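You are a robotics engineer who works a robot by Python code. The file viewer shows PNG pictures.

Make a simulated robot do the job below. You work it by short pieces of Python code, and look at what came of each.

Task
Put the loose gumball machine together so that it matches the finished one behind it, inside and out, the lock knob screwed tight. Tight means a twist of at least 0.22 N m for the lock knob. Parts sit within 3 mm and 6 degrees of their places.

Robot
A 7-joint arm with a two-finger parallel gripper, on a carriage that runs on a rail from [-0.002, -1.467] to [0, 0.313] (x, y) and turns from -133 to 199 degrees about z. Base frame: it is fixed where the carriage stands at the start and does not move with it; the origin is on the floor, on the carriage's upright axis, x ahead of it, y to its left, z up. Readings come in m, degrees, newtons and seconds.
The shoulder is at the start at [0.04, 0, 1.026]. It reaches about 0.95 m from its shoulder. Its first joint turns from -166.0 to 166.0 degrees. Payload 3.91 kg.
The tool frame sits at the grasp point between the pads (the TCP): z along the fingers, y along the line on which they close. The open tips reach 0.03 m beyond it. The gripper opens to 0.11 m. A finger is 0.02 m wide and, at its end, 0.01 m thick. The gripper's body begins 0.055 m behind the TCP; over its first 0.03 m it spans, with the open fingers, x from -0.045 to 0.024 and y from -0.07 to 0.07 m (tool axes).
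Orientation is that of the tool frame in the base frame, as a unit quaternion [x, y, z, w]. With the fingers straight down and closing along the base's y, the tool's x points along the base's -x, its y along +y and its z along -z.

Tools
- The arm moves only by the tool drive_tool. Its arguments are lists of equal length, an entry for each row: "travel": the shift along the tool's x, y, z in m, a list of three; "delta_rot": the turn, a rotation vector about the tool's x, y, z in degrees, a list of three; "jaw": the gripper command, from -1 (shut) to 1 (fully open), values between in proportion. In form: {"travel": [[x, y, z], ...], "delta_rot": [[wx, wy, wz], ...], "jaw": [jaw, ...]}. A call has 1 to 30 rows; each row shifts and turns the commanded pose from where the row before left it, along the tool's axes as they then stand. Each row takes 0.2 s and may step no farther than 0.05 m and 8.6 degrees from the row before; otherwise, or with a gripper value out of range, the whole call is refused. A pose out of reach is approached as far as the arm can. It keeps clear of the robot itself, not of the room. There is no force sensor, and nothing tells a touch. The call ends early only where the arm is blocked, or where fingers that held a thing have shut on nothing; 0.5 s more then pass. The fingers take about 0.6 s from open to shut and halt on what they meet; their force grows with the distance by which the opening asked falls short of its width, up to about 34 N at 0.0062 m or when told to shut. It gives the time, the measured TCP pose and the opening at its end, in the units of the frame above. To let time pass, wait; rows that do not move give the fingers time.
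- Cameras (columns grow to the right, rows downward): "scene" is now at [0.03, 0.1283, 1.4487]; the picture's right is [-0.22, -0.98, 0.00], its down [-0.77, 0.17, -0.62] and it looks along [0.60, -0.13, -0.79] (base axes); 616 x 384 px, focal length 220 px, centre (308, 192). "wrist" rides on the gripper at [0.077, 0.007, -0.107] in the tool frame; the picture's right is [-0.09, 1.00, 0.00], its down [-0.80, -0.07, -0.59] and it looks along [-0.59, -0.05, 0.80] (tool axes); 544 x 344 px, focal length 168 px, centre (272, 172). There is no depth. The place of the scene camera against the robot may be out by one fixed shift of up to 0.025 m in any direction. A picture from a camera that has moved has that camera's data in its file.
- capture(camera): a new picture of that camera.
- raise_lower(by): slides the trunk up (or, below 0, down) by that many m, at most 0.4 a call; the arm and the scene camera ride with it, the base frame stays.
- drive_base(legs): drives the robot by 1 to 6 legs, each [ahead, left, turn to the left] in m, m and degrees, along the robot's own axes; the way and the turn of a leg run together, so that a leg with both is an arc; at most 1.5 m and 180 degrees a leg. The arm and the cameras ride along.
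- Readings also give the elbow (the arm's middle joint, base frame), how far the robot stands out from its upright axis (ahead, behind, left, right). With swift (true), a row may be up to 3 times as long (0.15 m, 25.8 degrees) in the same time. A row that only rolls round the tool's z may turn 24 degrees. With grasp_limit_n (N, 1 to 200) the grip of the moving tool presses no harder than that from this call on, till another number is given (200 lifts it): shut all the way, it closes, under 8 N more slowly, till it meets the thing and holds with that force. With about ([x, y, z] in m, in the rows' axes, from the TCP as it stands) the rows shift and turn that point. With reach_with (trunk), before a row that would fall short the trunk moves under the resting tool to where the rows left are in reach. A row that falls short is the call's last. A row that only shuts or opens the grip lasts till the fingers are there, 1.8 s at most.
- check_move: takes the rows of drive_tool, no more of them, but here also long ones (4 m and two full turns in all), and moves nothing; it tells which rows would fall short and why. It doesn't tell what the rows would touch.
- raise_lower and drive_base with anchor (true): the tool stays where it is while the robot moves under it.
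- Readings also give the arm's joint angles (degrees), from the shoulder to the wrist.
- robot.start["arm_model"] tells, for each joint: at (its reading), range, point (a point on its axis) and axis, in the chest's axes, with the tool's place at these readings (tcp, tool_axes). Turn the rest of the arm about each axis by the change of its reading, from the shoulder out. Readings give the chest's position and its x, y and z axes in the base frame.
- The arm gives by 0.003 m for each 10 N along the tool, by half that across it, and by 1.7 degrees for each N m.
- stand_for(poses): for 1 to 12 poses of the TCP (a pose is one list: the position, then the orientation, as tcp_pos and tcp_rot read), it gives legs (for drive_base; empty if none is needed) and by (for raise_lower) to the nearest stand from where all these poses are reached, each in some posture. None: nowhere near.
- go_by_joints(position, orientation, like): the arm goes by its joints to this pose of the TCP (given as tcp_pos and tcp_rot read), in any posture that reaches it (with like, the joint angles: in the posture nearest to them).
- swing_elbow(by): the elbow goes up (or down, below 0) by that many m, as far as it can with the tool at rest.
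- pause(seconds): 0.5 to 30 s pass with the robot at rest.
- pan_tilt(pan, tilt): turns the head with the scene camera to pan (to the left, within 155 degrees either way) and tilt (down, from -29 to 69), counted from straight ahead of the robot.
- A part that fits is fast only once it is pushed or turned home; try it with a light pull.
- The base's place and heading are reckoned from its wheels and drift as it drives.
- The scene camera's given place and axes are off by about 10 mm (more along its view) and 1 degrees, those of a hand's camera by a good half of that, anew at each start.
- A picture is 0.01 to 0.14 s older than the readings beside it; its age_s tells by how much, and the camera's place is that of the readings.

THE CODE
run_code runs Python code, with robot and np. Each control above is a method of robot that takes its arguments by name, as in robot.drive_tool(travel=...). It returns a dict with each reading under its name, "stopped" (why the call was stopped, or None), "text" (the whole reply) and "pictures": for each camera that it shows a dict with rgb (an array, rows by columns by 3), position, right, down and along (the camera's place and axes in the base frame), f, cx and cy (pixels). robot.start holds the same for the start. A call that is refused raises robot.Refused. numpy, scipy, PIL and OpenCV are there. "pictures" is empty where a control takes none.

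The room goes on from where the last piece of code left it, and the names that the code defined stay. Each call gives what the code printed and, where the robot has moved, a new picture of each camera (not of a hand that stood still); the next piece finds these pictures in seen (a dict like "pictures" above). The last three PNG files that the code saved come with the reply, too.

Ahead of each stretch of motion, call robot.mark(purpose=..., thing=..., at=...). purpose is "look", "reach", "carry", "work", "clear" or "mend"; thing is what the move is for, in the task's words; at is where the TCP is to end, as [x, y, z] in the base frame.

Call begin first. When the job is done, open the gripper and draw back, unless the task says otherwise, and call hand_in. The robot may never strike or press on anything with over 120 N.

Request:
begin()

```text
The code runs in /workdir/runs/start0.
t: 0.0
tcp_pos: [0.2599, -0.3639, 1.1253]
tcp_rot: [0.0, 1.0, -0.001, 0.0]
finger_gap: 0.1102
joint angles: [29.7, 5.8, -31.4, 102.4, 3.2, 72.7, -62.0]
elbow: [0.0895, -0.0522, 1.3978]
trunk travel left (down, up): [-0.471, 0.119]
robot x, y, heading: [0.0005, -0.002, -0.1]
stands out: [0.313, 0.209, 0.523, 1.678]
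chest position: [0.0003, -0.0005, 1.0259]
chest axes: [[1.0, 0.0, 0.0], [0.0, 1.0, 0.0], [0.0, 0.0, 1.0]]
head pan, tilt: [-12.5, 51.9]
at 0 s; pictures: scene, wrist
```

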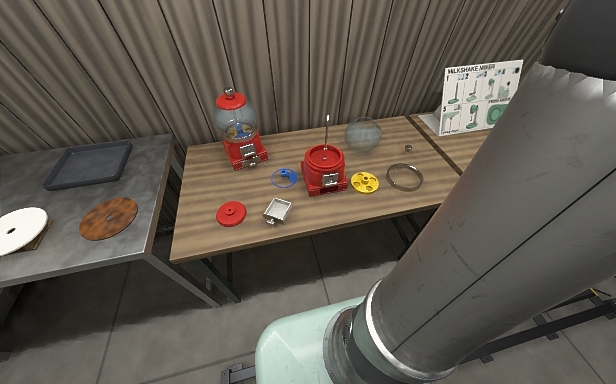

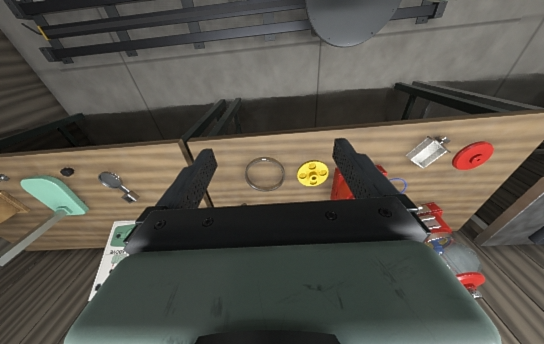

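```python
from PIL import Image
import cv2
print(robot.start.keys())
print(robot.start['arm_model'])
for k,v in robot.start['pictures'].items():
    print(k,{a:b for a,b in v.items() if a!='rgb'})
def crop(p,box,s=6,name='c.png'):
    im=Image.fromarray(p['rgb']).crop(box)
    im=im.resize((im.width*s,im.height*s),Image.LANCZOS); im.save(name)
S0=robot.start['pictures']['scene'];W0=robot.start['pictures']['wrist']
crop(S0,(200,80,440,240),6,'a.png')
crop(W0,(220,120,510,310),5,'b.png')
print([m for m in dir(robot) if not m.startswith('_')])
```

```text
dict_keys(['stopped', 'text', 't', 'tcp_pos', 'tcp_rot', 'finger_gap', 'joint angles', 'elbow', 'trunk travel left (down, up)', 'robot x, y, heading', 'stands out', 'chest position', 'chest axes', 'head pan, tilt', 'pictures', 'arm_model'])
{'at': [29.73, 5.78, -31.43, 102.35, 3.15, 72.74, -61.97], 'range': [[-164.0, 164.0], [-84.0, 118.0], [-147.0, 147.0], [2.0, 147.0], [-164.0, 164.0], [-115.0, 115.0], [-172.0, 172.0]], 'point': [[0.04, 0.0, -0.16], [0.04, 0.0, 0.0], [0.05, -0.0057, 0.1134], [0.0913, -0.052, 0.3748], [0.1501, -0.158, 0.3767], [0.26, -0.3644, 0.304], [0.26, -0.3644, 0.234]], 'axis': [[0.0, 0.0, -1.0], [0.4959, 0.8684, 0.0], [0.0875, -0.05, 0.9949], [0.8736, 0.4837, -0.0525], [0.4488, -0.8429, -0.2968], [0.8827, 0.47, 0.0], [0.0, 0.0001, -1.0]], 'slides': [False, False, False, False, False, False, False], 'tcp': [0.26, -0.3643, 0.099], 'tool_axes': [[-1.0, 0.0, 0.0], [0.0, 1.0, 0.0001], [0.0, 0.0001, -1.0]]}
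scene {'position': array([0.03  , 0.1283, 1.4487]), 'right': array([-0.2164, -0.9763,  0.    ]), 'down': array([-0.7686,  0.1703, -0.6166]), 'along': array([ 0.602 , -0.1334, -0.7873]), 'f': 220.3, 'cx': 308.0, 'cy': 192.0, 'age_s': 0.09}
wrist {'position': array([ 0.1824, -0.3572,  1.2314]), 'right': array([8.820e-02, 9.961e-01, 2.000e-04]), 'down': array([ 0.8016, -0.0711,  0.5937]), 'along': array([ 0.5914, -0.0521, -0.8047]), 'f': 167.7, 'cx': 272.0, 'cy': 172.0, 'age_s': 0.096}
['Refused', 'start']
at 0 s; pictures: a.png, b.png
```

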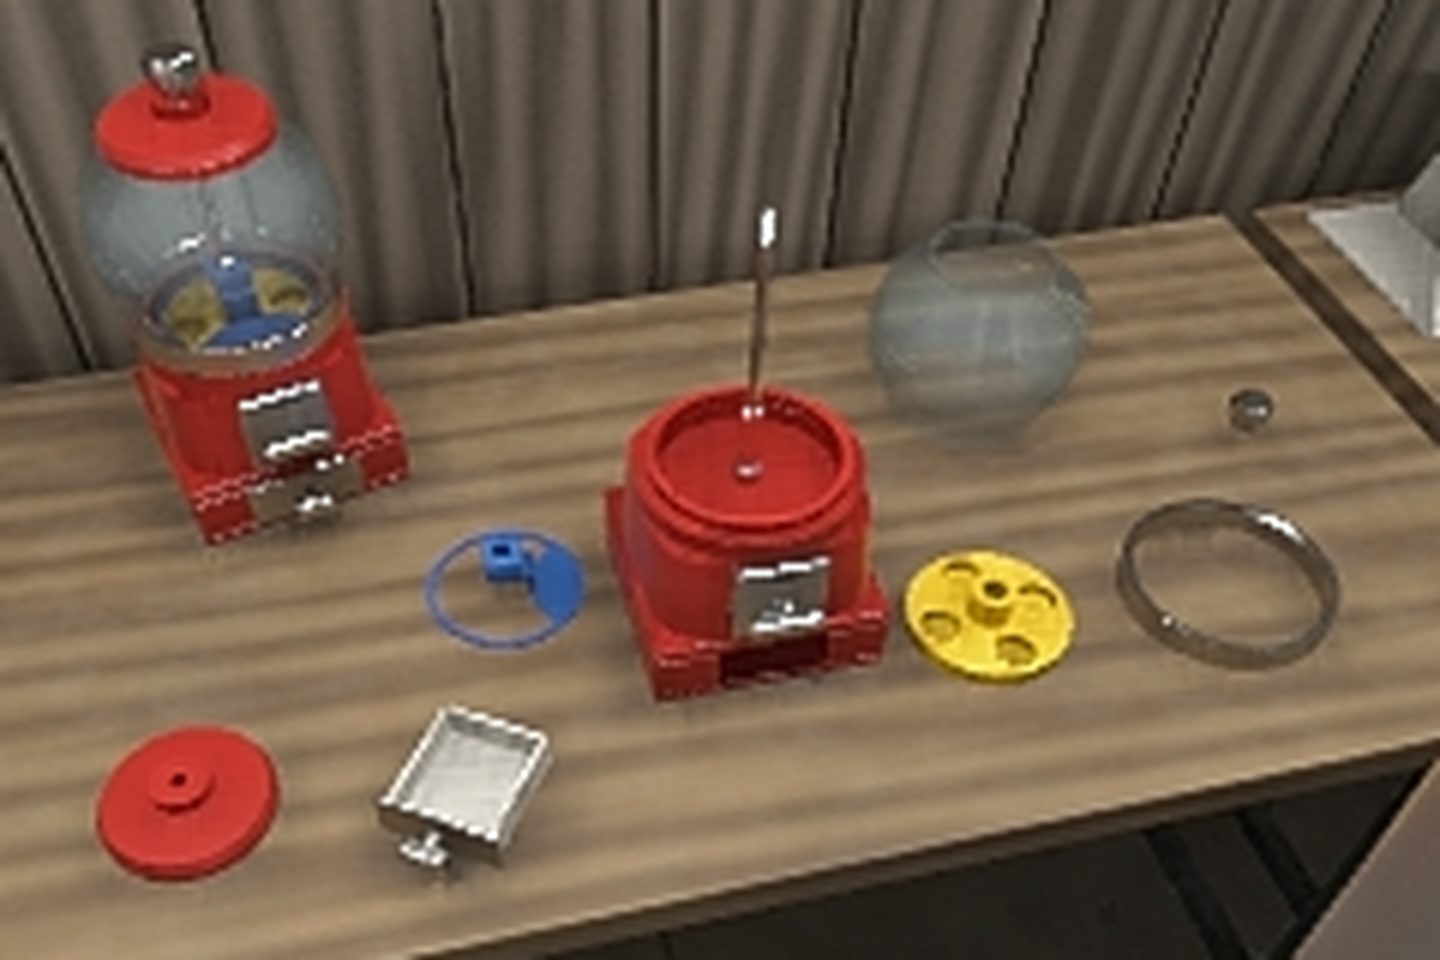

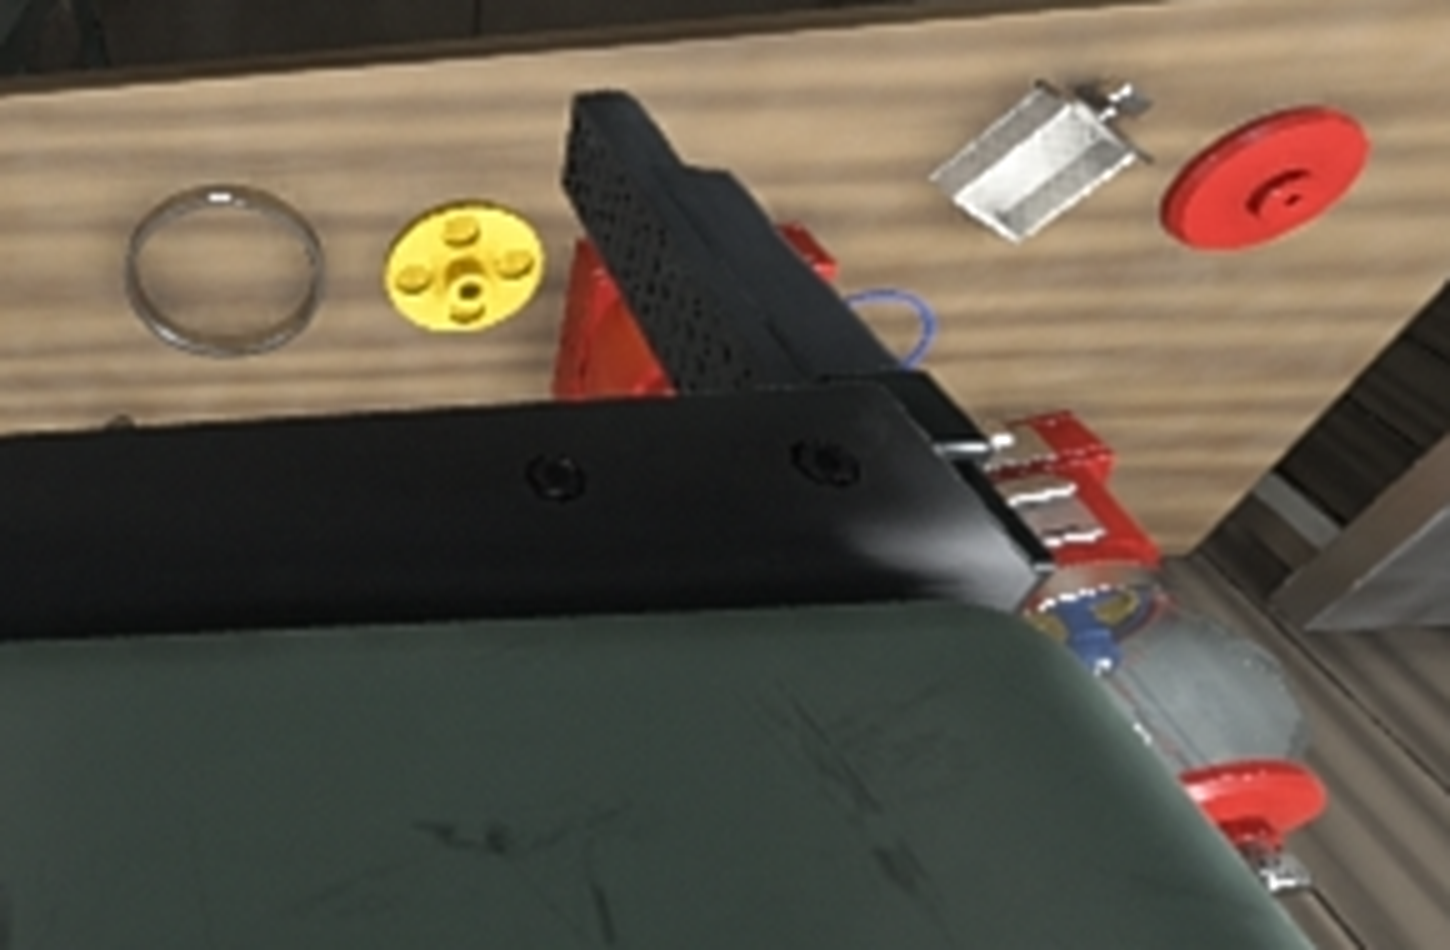

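```python
from scipy.spatial.transform import Rotation as R
def ray(p,u,v):
    d=p['along']+p['right']*(u-p['cx'])/p['f']+p['down']*(v-p['cy'])/p['f']
    return np.array(p['position']),d/np.linalg.norm(d)
def onz(p,u,v,z):
    o,d=ray(p,u,v); return o+d*(z-o[2])/d[2]
def proj(p,X):
    d=np.array(X)-p['position']
    z=d@p['along']
    return np.stack([p['cx']+p['f']*(d@p['right'])/z,p['cy']+p['f']*(d@p['down'])/z],-1)
def tri(obs):
    A=np.zeros((3,3));b=np.zeros(3)
    for p,u,v in obs:
        o,d=ray(p,u,v);M=np.eye(3)-np.outer(d,d);A+=M;b+=M@o
    X=np.linalg.solve(A,b)
    return X,[np.round(proj(p,X)-[u,v],1) for p,u,v in obs]
np.set_printoptions(precision=4,suppress=True)
sa=lambda x,y:(S0,200+x/6,80+y/6)
wb=lambda x,y:(W0,220+x/5,120+y/5)
print('wheel top',tri([sa(994,590),wb(470,291)]))
print('lid top',tri([sa(178,779),wb(1291,199)]))
print('ring',tri([sa(1228,582),wb(225,270)]))
print('drawer knob',tri([sa(424,855),wb(1130,98)]))
print('drawer corner',tri([sa(452,708),wb(1018,240)]))
print('ref knob',tri([sa(172,66),wb(1280,872)]))
r=robot.capture(camera='scene'); print(r.keys())
def avg(cam,n=8):
    ps=[robot.capture(camera=cam)['pictures'][cam] for i in range(n)]
    p=dict(ps[-1]); a=np.mean([q['rgb'].astype(float) for q in ps],0)
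    print('noise',np.std(ps[0]['rgb']-a))
    p['rgb']=a.round().astype(np.uint8); return p
S1=avg('scene')
crop(S1,(205,80,285,180),12,'a.png')
crop(S1,(260,105,430,205),9,'b.png')
```

```text
wheel top (array([ 0.5739, -0.2392,  0.7582]), [array([0.1, 0.5]), array([0. , 0.6])])
lid top (array([0.5506, 0.3201, 0.7435]), [array([-0. , -0.2]), array([-0. , -0.3])])
ring (array([ 0.5572, -0.4159,  0.7385]), [array([0.2, 1.1]), array([0.1, 1.2])])
drawer knob (array([0.4631, 0.1735, 0.7406]), [array([-0.1, -0.3]), array([-0. , -0.3])])
drawer corner (array([0.5645, 0.1422, 0.7498]), [array([-0. , -0.3]), array([-0. , -0.3])])
ref knob (array([0.8806, 0.2442, 1.0312]), [array([-0. ,  0.5]), array([0.1, 0.6])])
dict_keys(['stopped', 'text', 'taken', 'pictures'])
noise 0.7174804783105301
at 0 s; pictures: a.png, b.png
```

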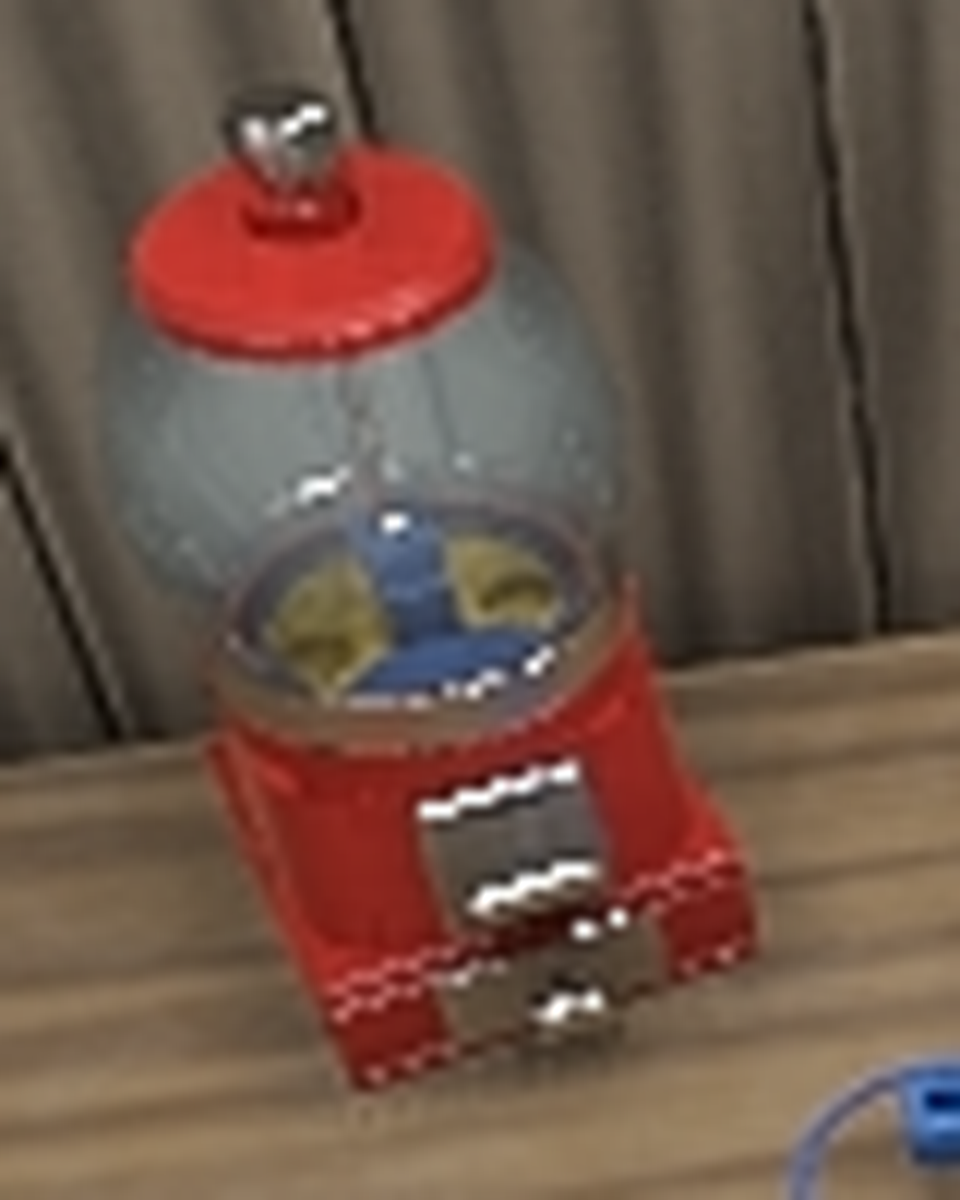

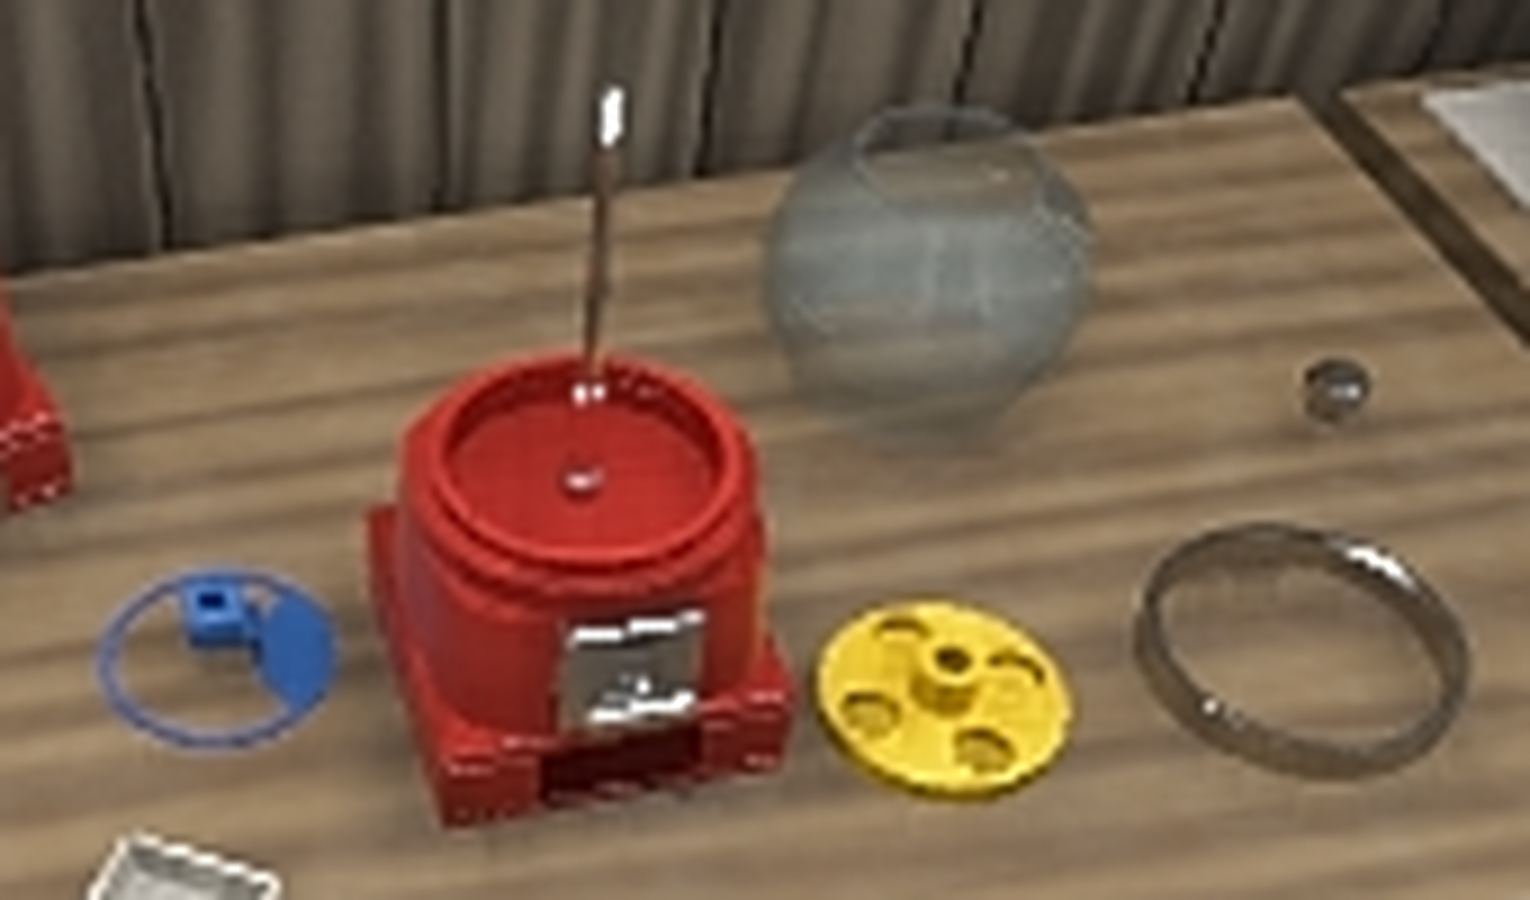

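```python
zt=0.725
sb=lambda x,y:(S1,260+x/9,105+y/9)
sr=lambda x,y:(S1,205+x/12,80+y/12)
for n,a,z in [('base FL bottom',sb(447,828),zt),('base FR bottom',sb(782,768),zt),('base FL top',sb(440,772),zt+.04),('FR top',sb(793,703),zt+.04),('BL top',sb(364,510),zt+.04),
 ('slot BL',sb(541,806),zt+.003),('slot BR',sb(702,775),zt+.003),
 ('knob',sb(1337,390),zt+.02),('globe c',sb(930,270),zt+.07),('cover c',sb(218,658),zt),('cover L',sb(97,665),zt),('cover R',sb(340,650),zt),
 ('wheel L',sb(817,690),zt+.008),('wheel R',sb(1073,700),zt+.008),('ring L',sb(1137,630),zt+.01),('ring R',sb(1470,660),zt+.01),
 ('ref FL',sr(358,1095),zt),('ref FR',sr(758,958),zt),('lid L',sa(96,815),zt+.005),('lid R',sa(280,790),zt+.005)]:
    print(n,onz(*a,z))
for z in [.80,.82,.83,.84,.85,.86]:
    print(z,onz(*sb(582,484),z),onz(*sb(583,455),z))
for z in [.98,1.0,1.02,1.04]: print(z,onz(*sb(613,90),z))
for z in [.84,.85,.86,.87]: print(z,onz(*sb(950,162),z),onz(*sb(855,155),z),onz(*sb(1048,175),z))
print(onz(*sb(763,270),zt+.07),onz(*sb(1098,255),zt+.07))
for u,v in [(170,259),(187,147),(404,116),(440,203)]: print(onz(S1,u,v,zt))
```

```text
base FL bottom [0.5565 0.0046 0.725 ]
base FR bottom [ 0.5567 -0.1556  0.725 ]
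base FL top [0.558  0.0077 0.765 ]
FR top [ 0.5623 -0.1569  0.765 ]
BL top [0.7262 0.0082 0.765 ]
slot BL [ 0.5572 -0.0396  0.728 ]
slot BR [ 0.5586 -0.1169  0.728 ]
knob [ 0.7236 -0.5201  0.745 ]
globe c [ 0.8074 -0.3118  0.795 ]
cover c [0.6816 0.0908 0.725 ]
cover L [0.6898 0.149  0.725 ]
cover R [0.6738 0.0317 0.725 ]
wheel L [ 0.5925 -0.184   0.733 ]
wheel R [ 0.5603 -0.3004  0.733 ]
ring L [ 0.5938 -0.348   0.735 ]
ring R [ 0.5411 -0.4959  0.735 ]
ref FL [0.7706 0.3018 0.725 ]
ref FR [0.8119 0.1473 0.725 ]
lid L [0.5427 0.3747 0.73  ]
lid R [0.5365 0.2594 0.73  ]
0.8 [ 0.6854 -0.0893  0.8   ] [ 0.7046 -0.095   0.8   ]
0.82 [ 0.6652 -0.0826  0.82  ] [ 0.6838 -0.0881  0.82  ]
0.83 [ 0.6551 -0.0793  0.83  ] [ 0.6734 -0.0847  0.83  ]
0.84 [ 0.645  -0.0759  0.84  ] [ 0.663  -0.0813  0.84  ]
0.85 [ 0.6349 -0.0726  0.85  ] [ 0.6526 -0.0778  0.85  ]
0.86 [ 0.6248 -0.0692  0.86  ] [ 0.6422 -0.0744  0.86  ]
0.98 [ 0.7275 -0.1029  0.98  ]
1.0 [ 0.6977 -0.093   1.    ]
1.02 [ 0.668  -0.0832  1.02  ]
1.04 [ 0.6382 -0.0733  1.04  ]
0.84 [ 0.8354 -0.3243  0.84  ] [ 0.8518 -0.2785  0.84  ] [ 0.814  -0.3692  0.84  ]
0.85 [ 0.8222 -0.3169  0.85  ] [ 0.8383 -0.2718  0.85  ] [ 0.8011 -0.361   0.85  ]
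0.86 [ 0.809  -0.3094  0.86  ] [ 0.8248 -0.2651  0.86  ] [ 0.7882 -0.3529  0.86  ]
0.87 [ 0.7957 -0.302   0.87  ] [ 0.8113 -0.2584  0.87  ] [ 0.7753 -0.3447  0.87  ]
[ 0.8263 -0.2262  0.795 ] [ 0.8    -0.4033  0.795 ]
[0.404  0.5217 0.725 ]
[0.9906 0.531  0.725 ]
[ 1.0034 -0.6496  0.725 ]
[ 0.4139 -0.4997  0.725 ]
at 0 s; pictures: none, as the robot has not moved
```

```python
from scipy.spatial.transform import Slerp
from scipy.optimize import least_squares
from scipy.interpolate import PchipInterpolator
AM=robot.start['arm_model']
def fk(q,chest=np.array([0,0,1.026])):
    Rm=np.eye(3);t=np.zeros(3);pts=[]
    for i in range(7):
        a=np.array(AM['axis'][i]);a/=np.linalg.norm(a);p=np.array(AM['point'][i])
        pts.append(Rm@p+t+chest)
        Ri=R.from_rotvec(a*np.radians(q[i]-AM['at'][i])).as_matrix()
        t=t+Rm@(p-Ri@p);Rm=Rm@Ri
    return Rm@np.array(AM['tcp'])+t+chest,R.from_matrix(Rm@np.array(AM['tool_axes']).T),pts
def ik(p,r,q0,chest=np.array([0,0,1.026])):
    q0=np.array(q0,float)
    def f(q):
        P,Q,_=fk(q,chest);return np.r_[(P-p)*1000,(Q*r.inv()).as_rotvec()*300,(q-q0)*0.02]
    s=least_squares(f,q0);return s.x,np.linalg.norm(s.fun[:6])
def ori(h,th,roll=0):
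    h=np.radians(h);th=np.radians(th)
    z=np.array([np.sin(th)*np.cos(h),np.sin(th)*np.sin(h),-np.cos(th)])
    x=np.array([np.cos(th)*np.cos(h),np.cos(th)*np.sin(h),np.sin(th)])
    return R.from_matrix(np.c_[x,np.cross(z,x),z])*R.from_rotvec([0,0,np.radians(roll)])
J=lambda gap:float(np.clip(gap/0.11*2-1,-1,1))
# state vector: x,y,z,heading,tilt,jaw
cur=np.array([0.26,-0.364,1.125,180,0,1.0])
def plan(wps,step=0.035,rstep=8.0,start=None,ease=True):
    W=np.array([cur if start is None else start]+[list(w) for w in wps],float)
    def cost(a,b): return max(np.linalg.norm(b[:3]-a[:3])/step,np.hypot(b[3]-a[3],b[4]-a[4])/rstep,1e-3)
    s=np.r_[0,np.cumsum([cost(a,b) for a,b in zip(W[:-1],W[1:])])]
    F=PchipInterpolator(s,W);ss=np.linspace(0,s[-1],400);D=F(ss)
    L=np.r_[0,np.cumsum([max(np.linalg.norm(b[:3]-a[:3])/step,np.hypot(b[3]-a[3],b[4]-a[4])/rstep,1e-7) for a,b in zip(D[:-1],D[1:])])]
    n=max(1,int(np.ceil(L[-1]+(1 if ease and L[-1]>2 else 0))))
    w=np.ones(n)
    if ease and L[-1]>2: w[0]=w[-1]=0.5
    u=np.cumsum(w)/w.sum()*L[-1]
    return F(np.interp(u,L,ss))
def rows(P,start=None):
    a=cur if start is None else start
    T=[];Dr=[];Jw=[]
    for b in P:
        ra=ori(a[3],a[4]);rb=ori(b[3],b[4])
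        T.append(ra.inv().apply(b[:3]-a[:3]).tolist());Dr.append(np.degrees((ra.inv()*rb).as_rotvec()).tolist());Jw.append(float(np.clip(b[5],-1,1)));a=b
    return dict(travel=T,delta_rot=Dr,jaw=Jw)
def sim(P,q,every=4):
    for i,b in enumerate(P):
        q,e=ik(b[:3],ori(b[3],b[4]),q)
        if i%every==0 or i==len(P)-1: print(np.round(b,2),q.round(0),round(e,1),fk(q)[2][3].round(2))
    return q
P=plan([[0.45,-0.25,0.95,0,55,J(0.06)]]);print(len(P))
q=sim(P,AM['at'])
print(robot.check_move(**rows(P))['text'])
P2=plan([[0.557,-0.24,0.76,0,55,0]],start=P[-1]);q=sim(P2,q)
P3=plan([[0.557,-0.24,1.0,0,55,0],[0.62,-0.075,1.1,0,55,0]],start=P2[-1]);q=sim(P3,q)
```

```text
25
[  0.26  -0.36   1.12 176.25   1.15   0.98] [ 29.   6. -31. 102.   2.  73. -57.] 0.0 [ 0.09 -0.05  1.4 ]
[  0.3   -0.34   1.09 146.25  10.31   0.83] [ 24.  13. -33. 100.   3.  78. -24.] 0.0 [ 0.14 -0.07  1.39]
[  0.33  -0.32   1.06 116.25  19.48   0.68] [ 23.  22. -35.  96.  14.  86.   2.] 0.0 [ 0.19 -0.09  1.37]
[ 0.36 -0.3   1.03 86.25 28.65  0.53] [ 24.  26. -37.  98.  30.  88.  24.] 0.0 [ 0.21 -0.1   1.35]
[ 0.39 -0.29  1.   56.25 37.81  0.37] [ 24.  26. -38. 107.  49.  80.  40.] 0.0 [ 0.21 -0.1   1.35]
[ 0.42 -0.27  0.98 26.25 46.98  0.22] [ 22.  23. -36. 122.  75.  64.  46.] 0.0 [ 0.19 -0.09  1.36]
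[ 0.45 -0.25  0.95  0.   55.    0.09] [ 16.  22. -34. 136. 113.  50.  36.] 0.0 [ 0.2  -0.07  1.37]
every row is in reach
[ 0.46 -0.25  0.94  0.   55.    0.08] [ 16.  24. -33. 135. 116.  51.  34.] 0.0 [ 0.21 -0.07  1.36]
[ 0.52 -0.24  0.83  0.   55.    0.03] [ 15.  45. -26. 126. 133.  58.  26.] 0.0 [ 0.32 -0.09  1.27]
[ 0.56 -0.24  0.76  0.   55.    0.  ] [ 14.  56. -23. 118. 140.  58.  25.] 0.0 [ 0.36 -0.1   1.21]
[ 0.56 -0.24  0.78  0.   55.    0.  ] [ 14.  54. -23. 119. 139.  57.  26.] 0.0 [ 0.35 -0.09  1.22]
[ 0.56 -0.24  0.92  0.   55.    0.  ] [ 12.  33. -26. 122. 123.  45.  38.] 0.0 [ 0.27 -0.07  1.33]
[ 0.57 -0.21  1.04  0.   55.    0.  ] [  8.  16. -26. 119. 101.  31.  63.] 0.0 [ 0.17 -0.03  1.38]
[ 0.61 -0.09  1.1   0.   55.    0.  ] [ -4.  10. -18. 116.  92.  13.  82.] 0.0 [ 0.14 -0.    1.39]
[ 0.62 -0.08  1.1   0.   55.    0.  ] [ -6.  10. -18. 115.  90.  11.  86.] 0.0 [ 0.14 -0.    1.39]
at 0 s; pictures: scene, wrist
```

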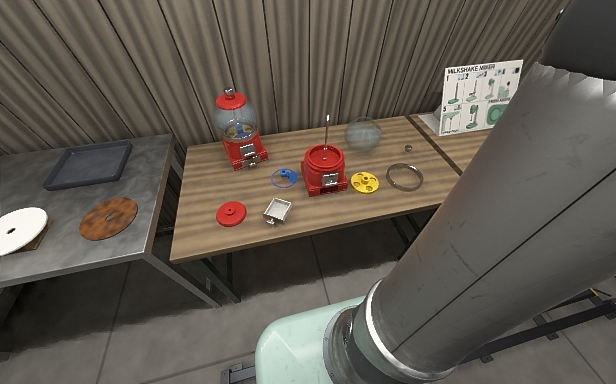

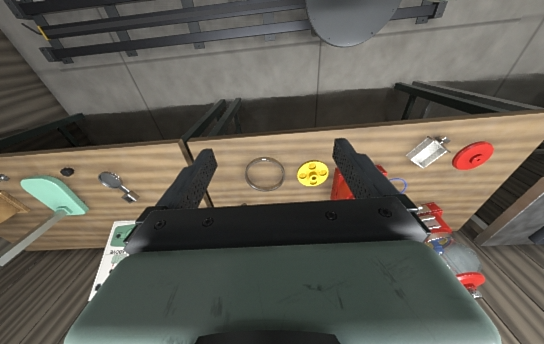

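```python
LOG=[]
def snap(r,name,n=4):
    d=dict(name=name,cmd=cur.copy(),p=np.array(r['tcp_pos']),r=R.from_quat(r['tcp_rot']),gap=r['finger_gap'],q=np.array(r['joint angles']),chest=np.array(r['chest position']))
    for cam in ['wrist','scene']:
        ps=[robot.capture(camera=cam)['pictures'][cam] for i in range(n)]
        p=dict(ps[-1]);p['rgb']=np.mean([x['rgb'].astype(float) for x in ps[1:]],0).round().astype(np.uint8);d[cam[0]]=p
    LOG.append(d);print('snap',len(LOG)-1,name);return d
def report(r):
    e=(R.from_quat(r['tcp_rot'])*ori(cur[3],cur[4]).inv()).as_rotvec()
    print('t',r['t'],'stopped',r['stopped'],'pos',r['tcp_pos'],'err mm',((np.array(r['tcp_pos'])-cur[:3])*1000).round(1),'rot err',np.degrees(e).round(2),'gap',r['finger_gap'],'q',r['joint angles'],'chest',r['chest position'])
def run(P,**kw):
    global cur,last
    for i in range(0,len(P),30):
        r=robot.drive_tool(**rows(P[i:i+30]),**kw);cur=np.array(P[i:i+30][-1],float);last=r
        report(r)
        if r['stopped']: print(r['text']);raise RuntimeError('stopped')
    return r
def go(wps,step=0.035,rstep=8.0,ease=True,**kw): return run(plan(wps,step,rstep,ease=ease),**kw)
snap(robot.start,'start')
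robot.mark(purpose='reach',thing='yellow wheel of the gumball machine',at=[0.557,-0.24,0.76])
P=plan([[0.40,-0.30,1.05,75,32,0.8],[0.46,-0.24,0.95,0,55,0.6]])
r=run(P[:15]);snap(r,'way1')
r=run(P[15:]);snap(r,'way2')
def big(p,name,s=3): crop(p,(0,0,p['rgb'].shape[1],p['rgb'].shape[0]),s,name)
big(LOG[1]['w'],'a.png');big(LOG[2]['w'],'b.png');crop(LOG[1]['s'],(200,60,560,330),4,'c.png')
```

```text
snap 0 start
t 3.5 stopped None pos [0.4028, -0.2968, 1.0472] err mm [-0.9  0.5  0.9] rot err [ 0.01  0.03 -0.16] gap 0.0978 q [24.1, 27.3, -36.0, 95.4, 39.8, 88.5, 38.1] chest [0.0003, -0.0005, 1.0259]
snap 1 way1
t 6.0 stopped None pos [0.4597, -0.2406, 0.9479] err mm [-0.3 -0.6 -2.1] rot err [-0.26 -0.03 -0.  ] gap 0.0874 q [14.9, 21.5, -31.8, 135.6, 115.8, 48.6, 34.7] chest [0.0002, -0.0004, 1.0258]
snap 2 way2
at 6 s; pictures: scene, wrist, a.png, b.png, c.png
```

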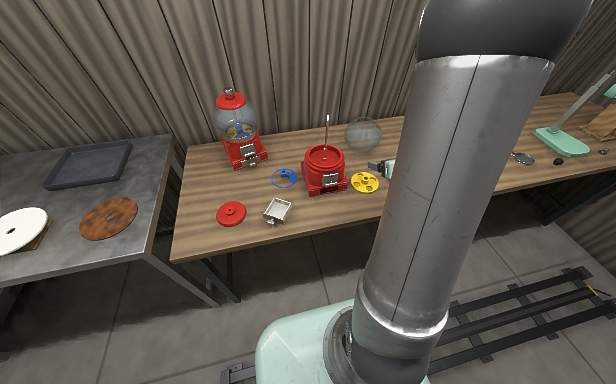

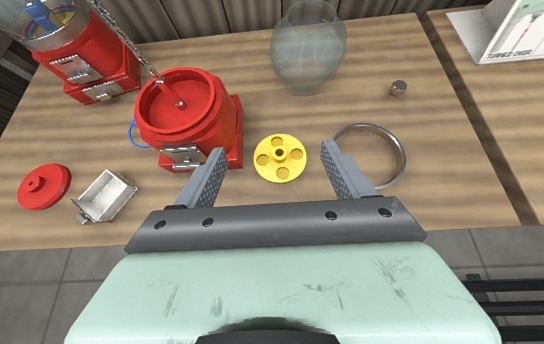

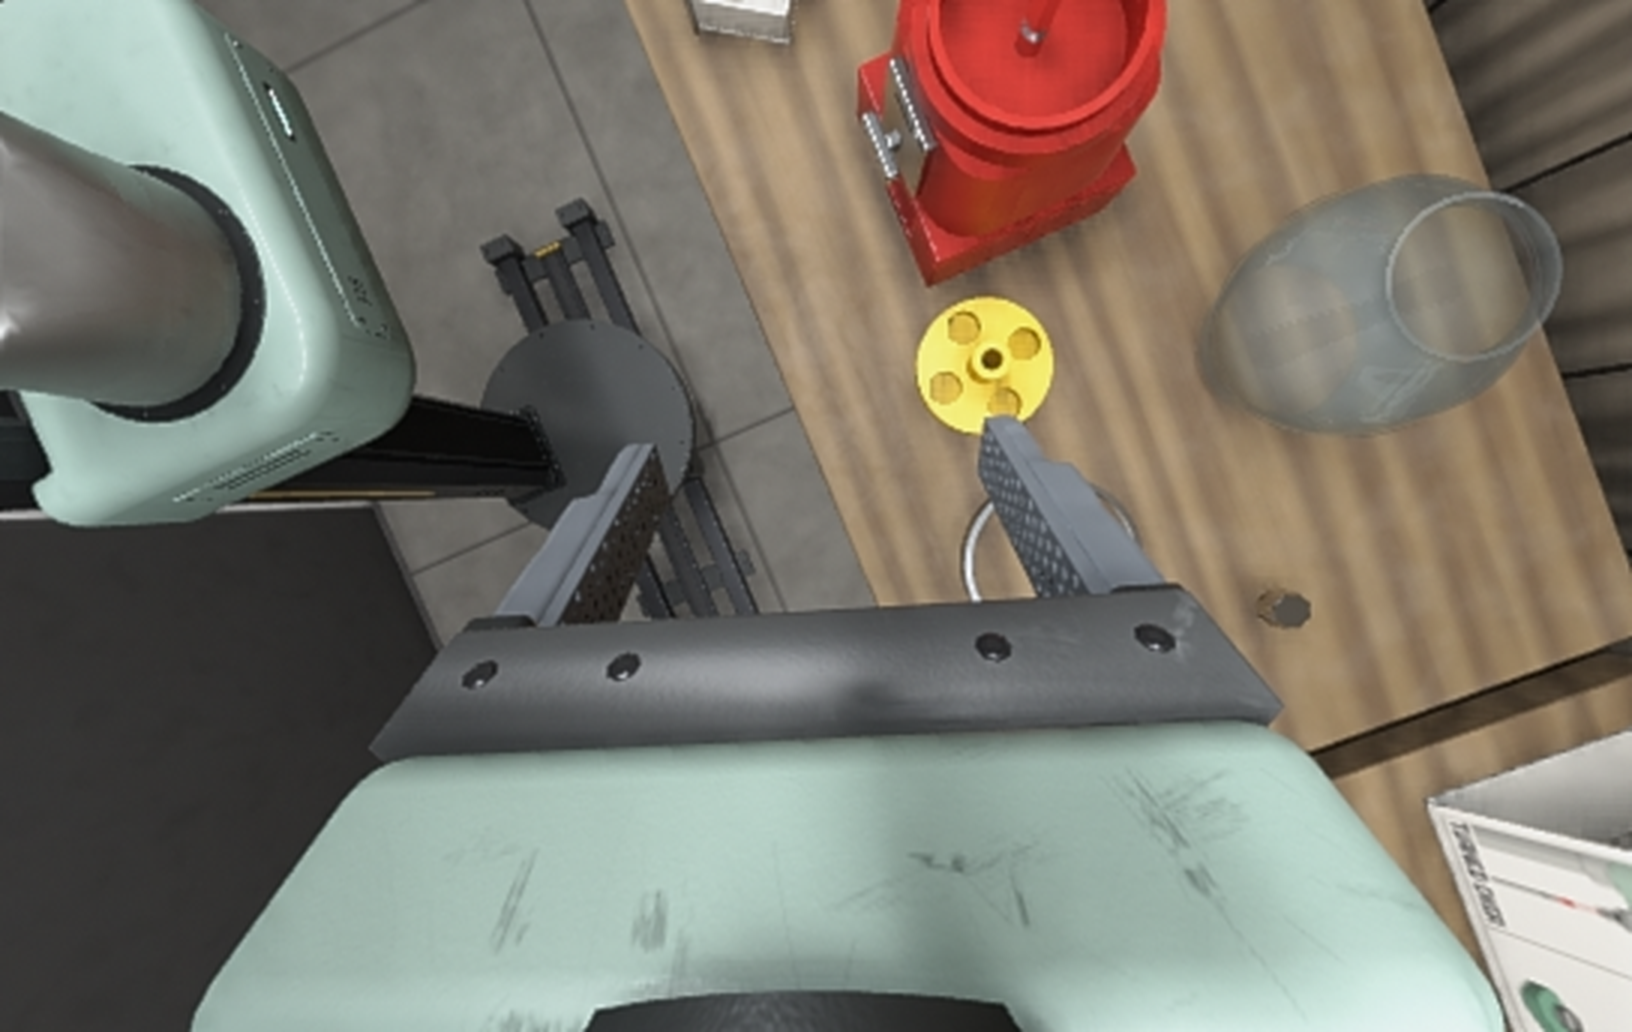

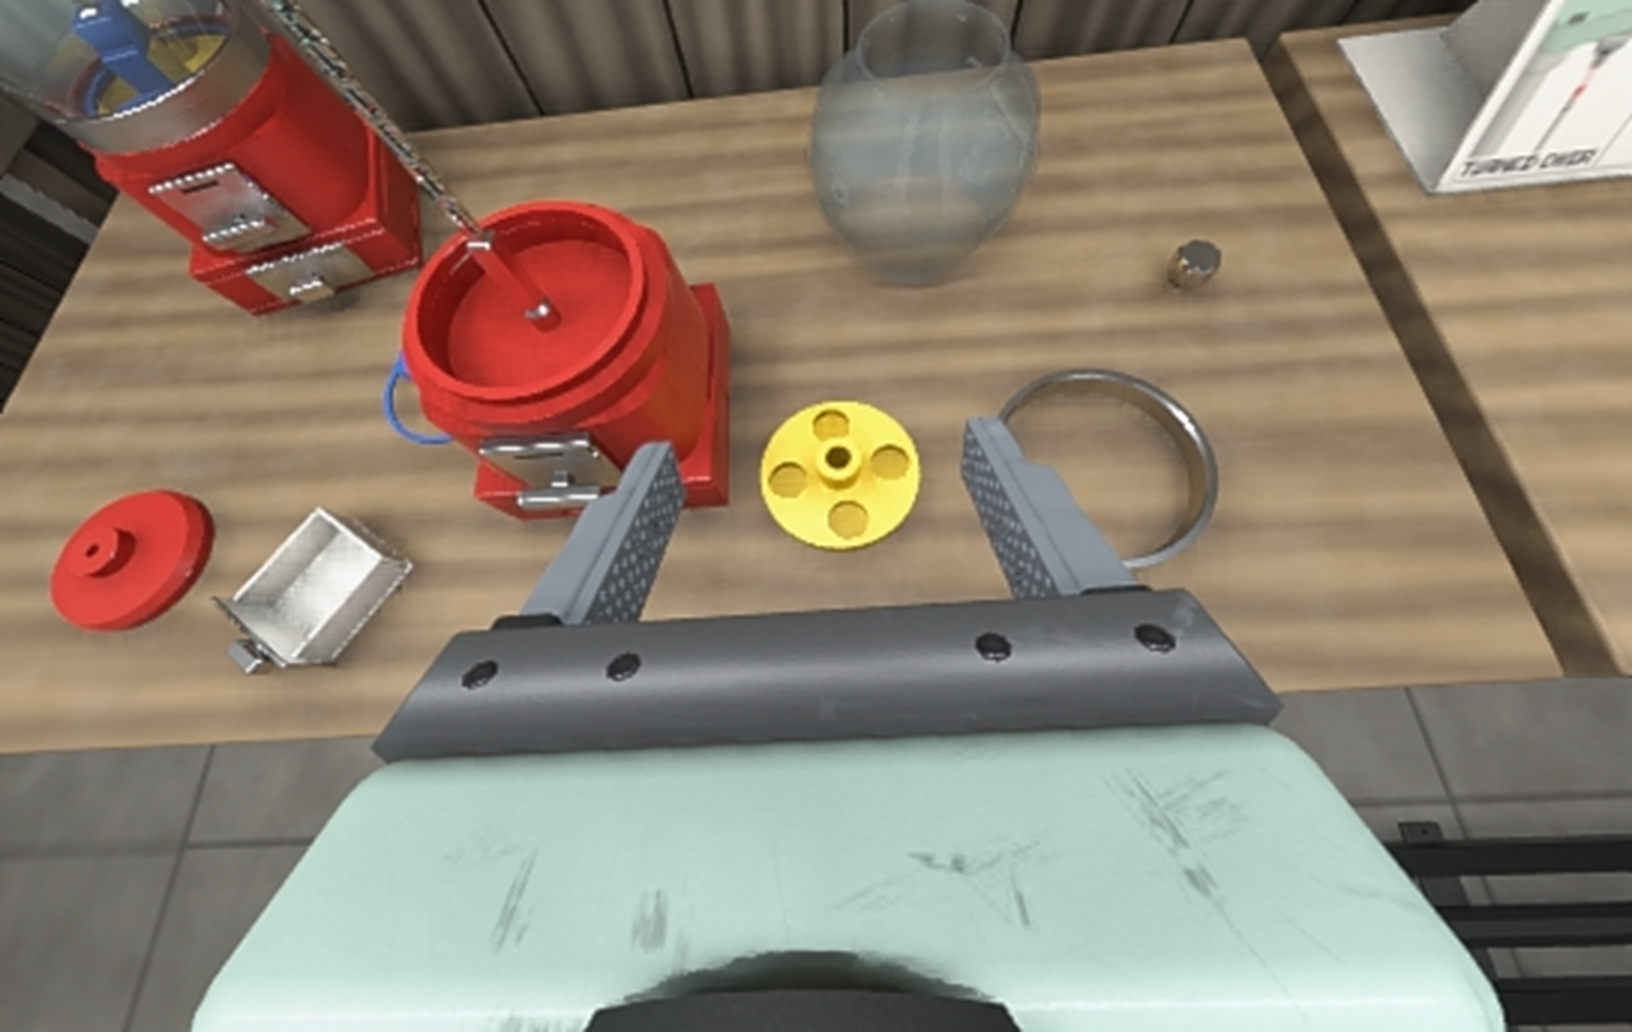

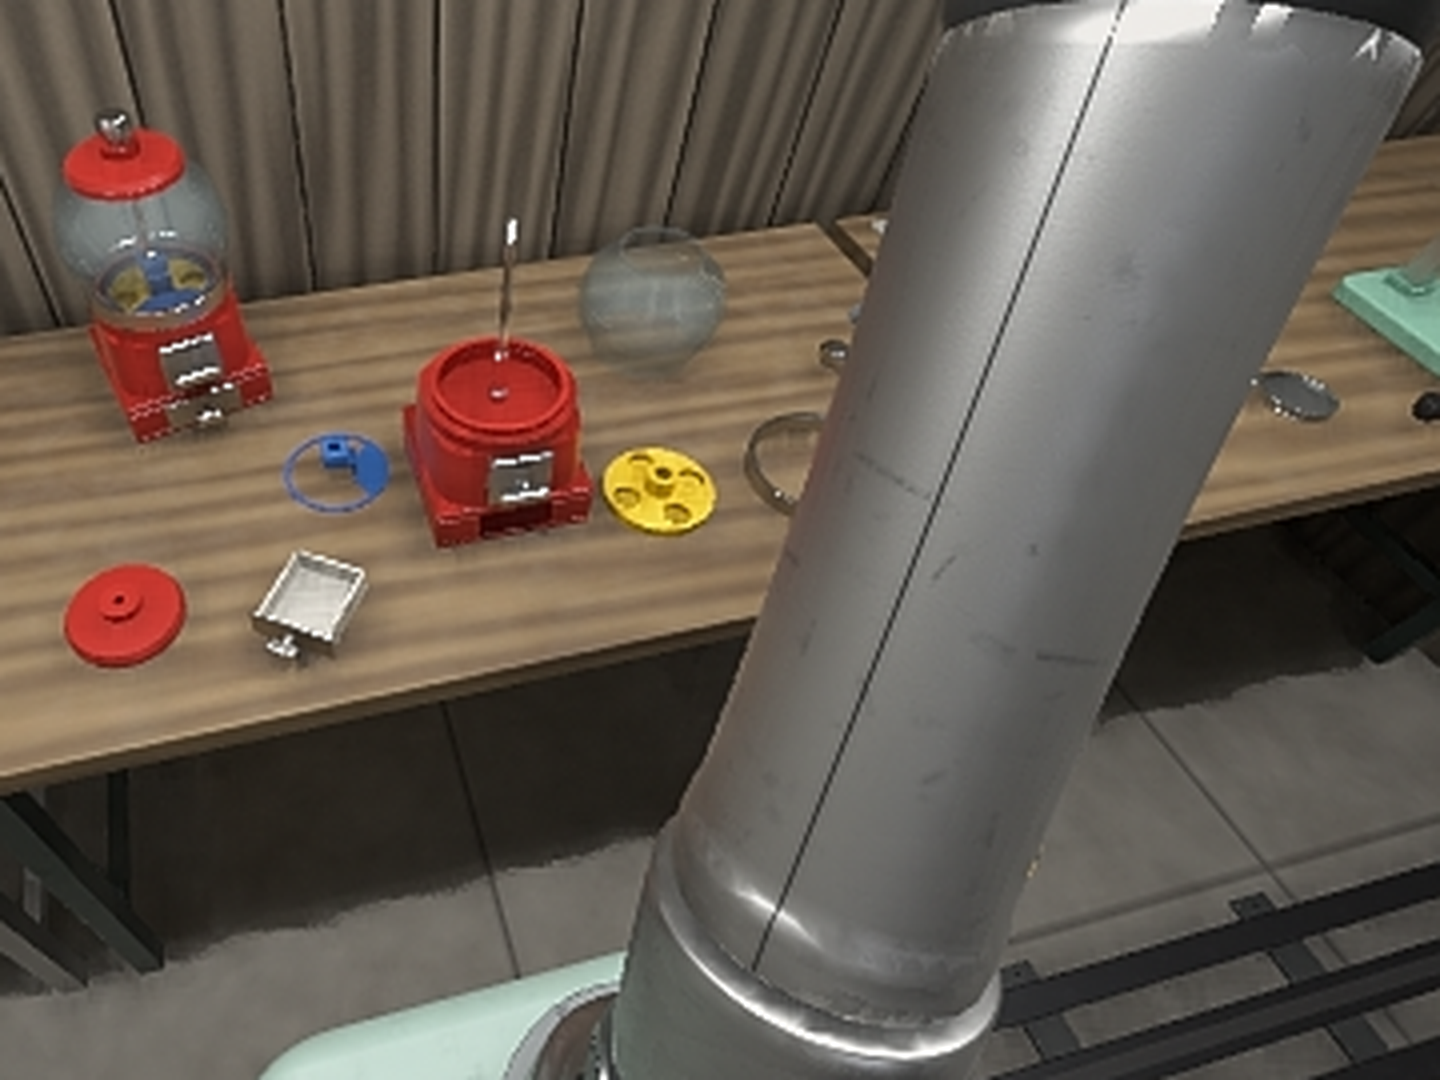

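```python
crop(LOG[2]['w'],(110,50,350,200),7,'a.png')
crop(LOG[1]['w'],(220,0,460,220),6,'b.png')
crop(LOG[2]['w'],(0,0,170,235),6,'c.png')
for d in LOG:
    Ri=d['r'].inv();w=d['w']
    print(Ri.apply(w['position']-d['p']),Ri.apply(w['right']),Ri.apply(w['down']),Ri.apply(w['along']),d['s']['position'],d['s']['along'])
```

```text
[ 0.0775  0.0065 -0.1061] [-0.0882  0.9961 -0.0022] [-0.8016 -0.0723 -0.5936] [-0.5914 -0.0505  0.8048] [0.03   0.1283 1.4487] [ 0.602  -0.1334 -0.7873]
[ 0.0778  0.0073 -0.1066] [-0.087   0.9962  0.0019] [-0.8021 -0.0689 -0.5932] [-0.5908 -0.0531  0.8051] [0.0299 0.1283 1.4487] [ 0.6021 -0.1334 -0.7872]
[ 0.0784  0.007  -0.1082] [-0.0896  0.9959 -0.0007] [-0.8018 -0.0724 -0.5931] [-0.5908 -0.0527  0.805 ] [0.0299 0.1284 1.4486] [ 0.6021 -0.1335 -0.7872]
at 6 s; pictures: a.png, b.png, c.png
```

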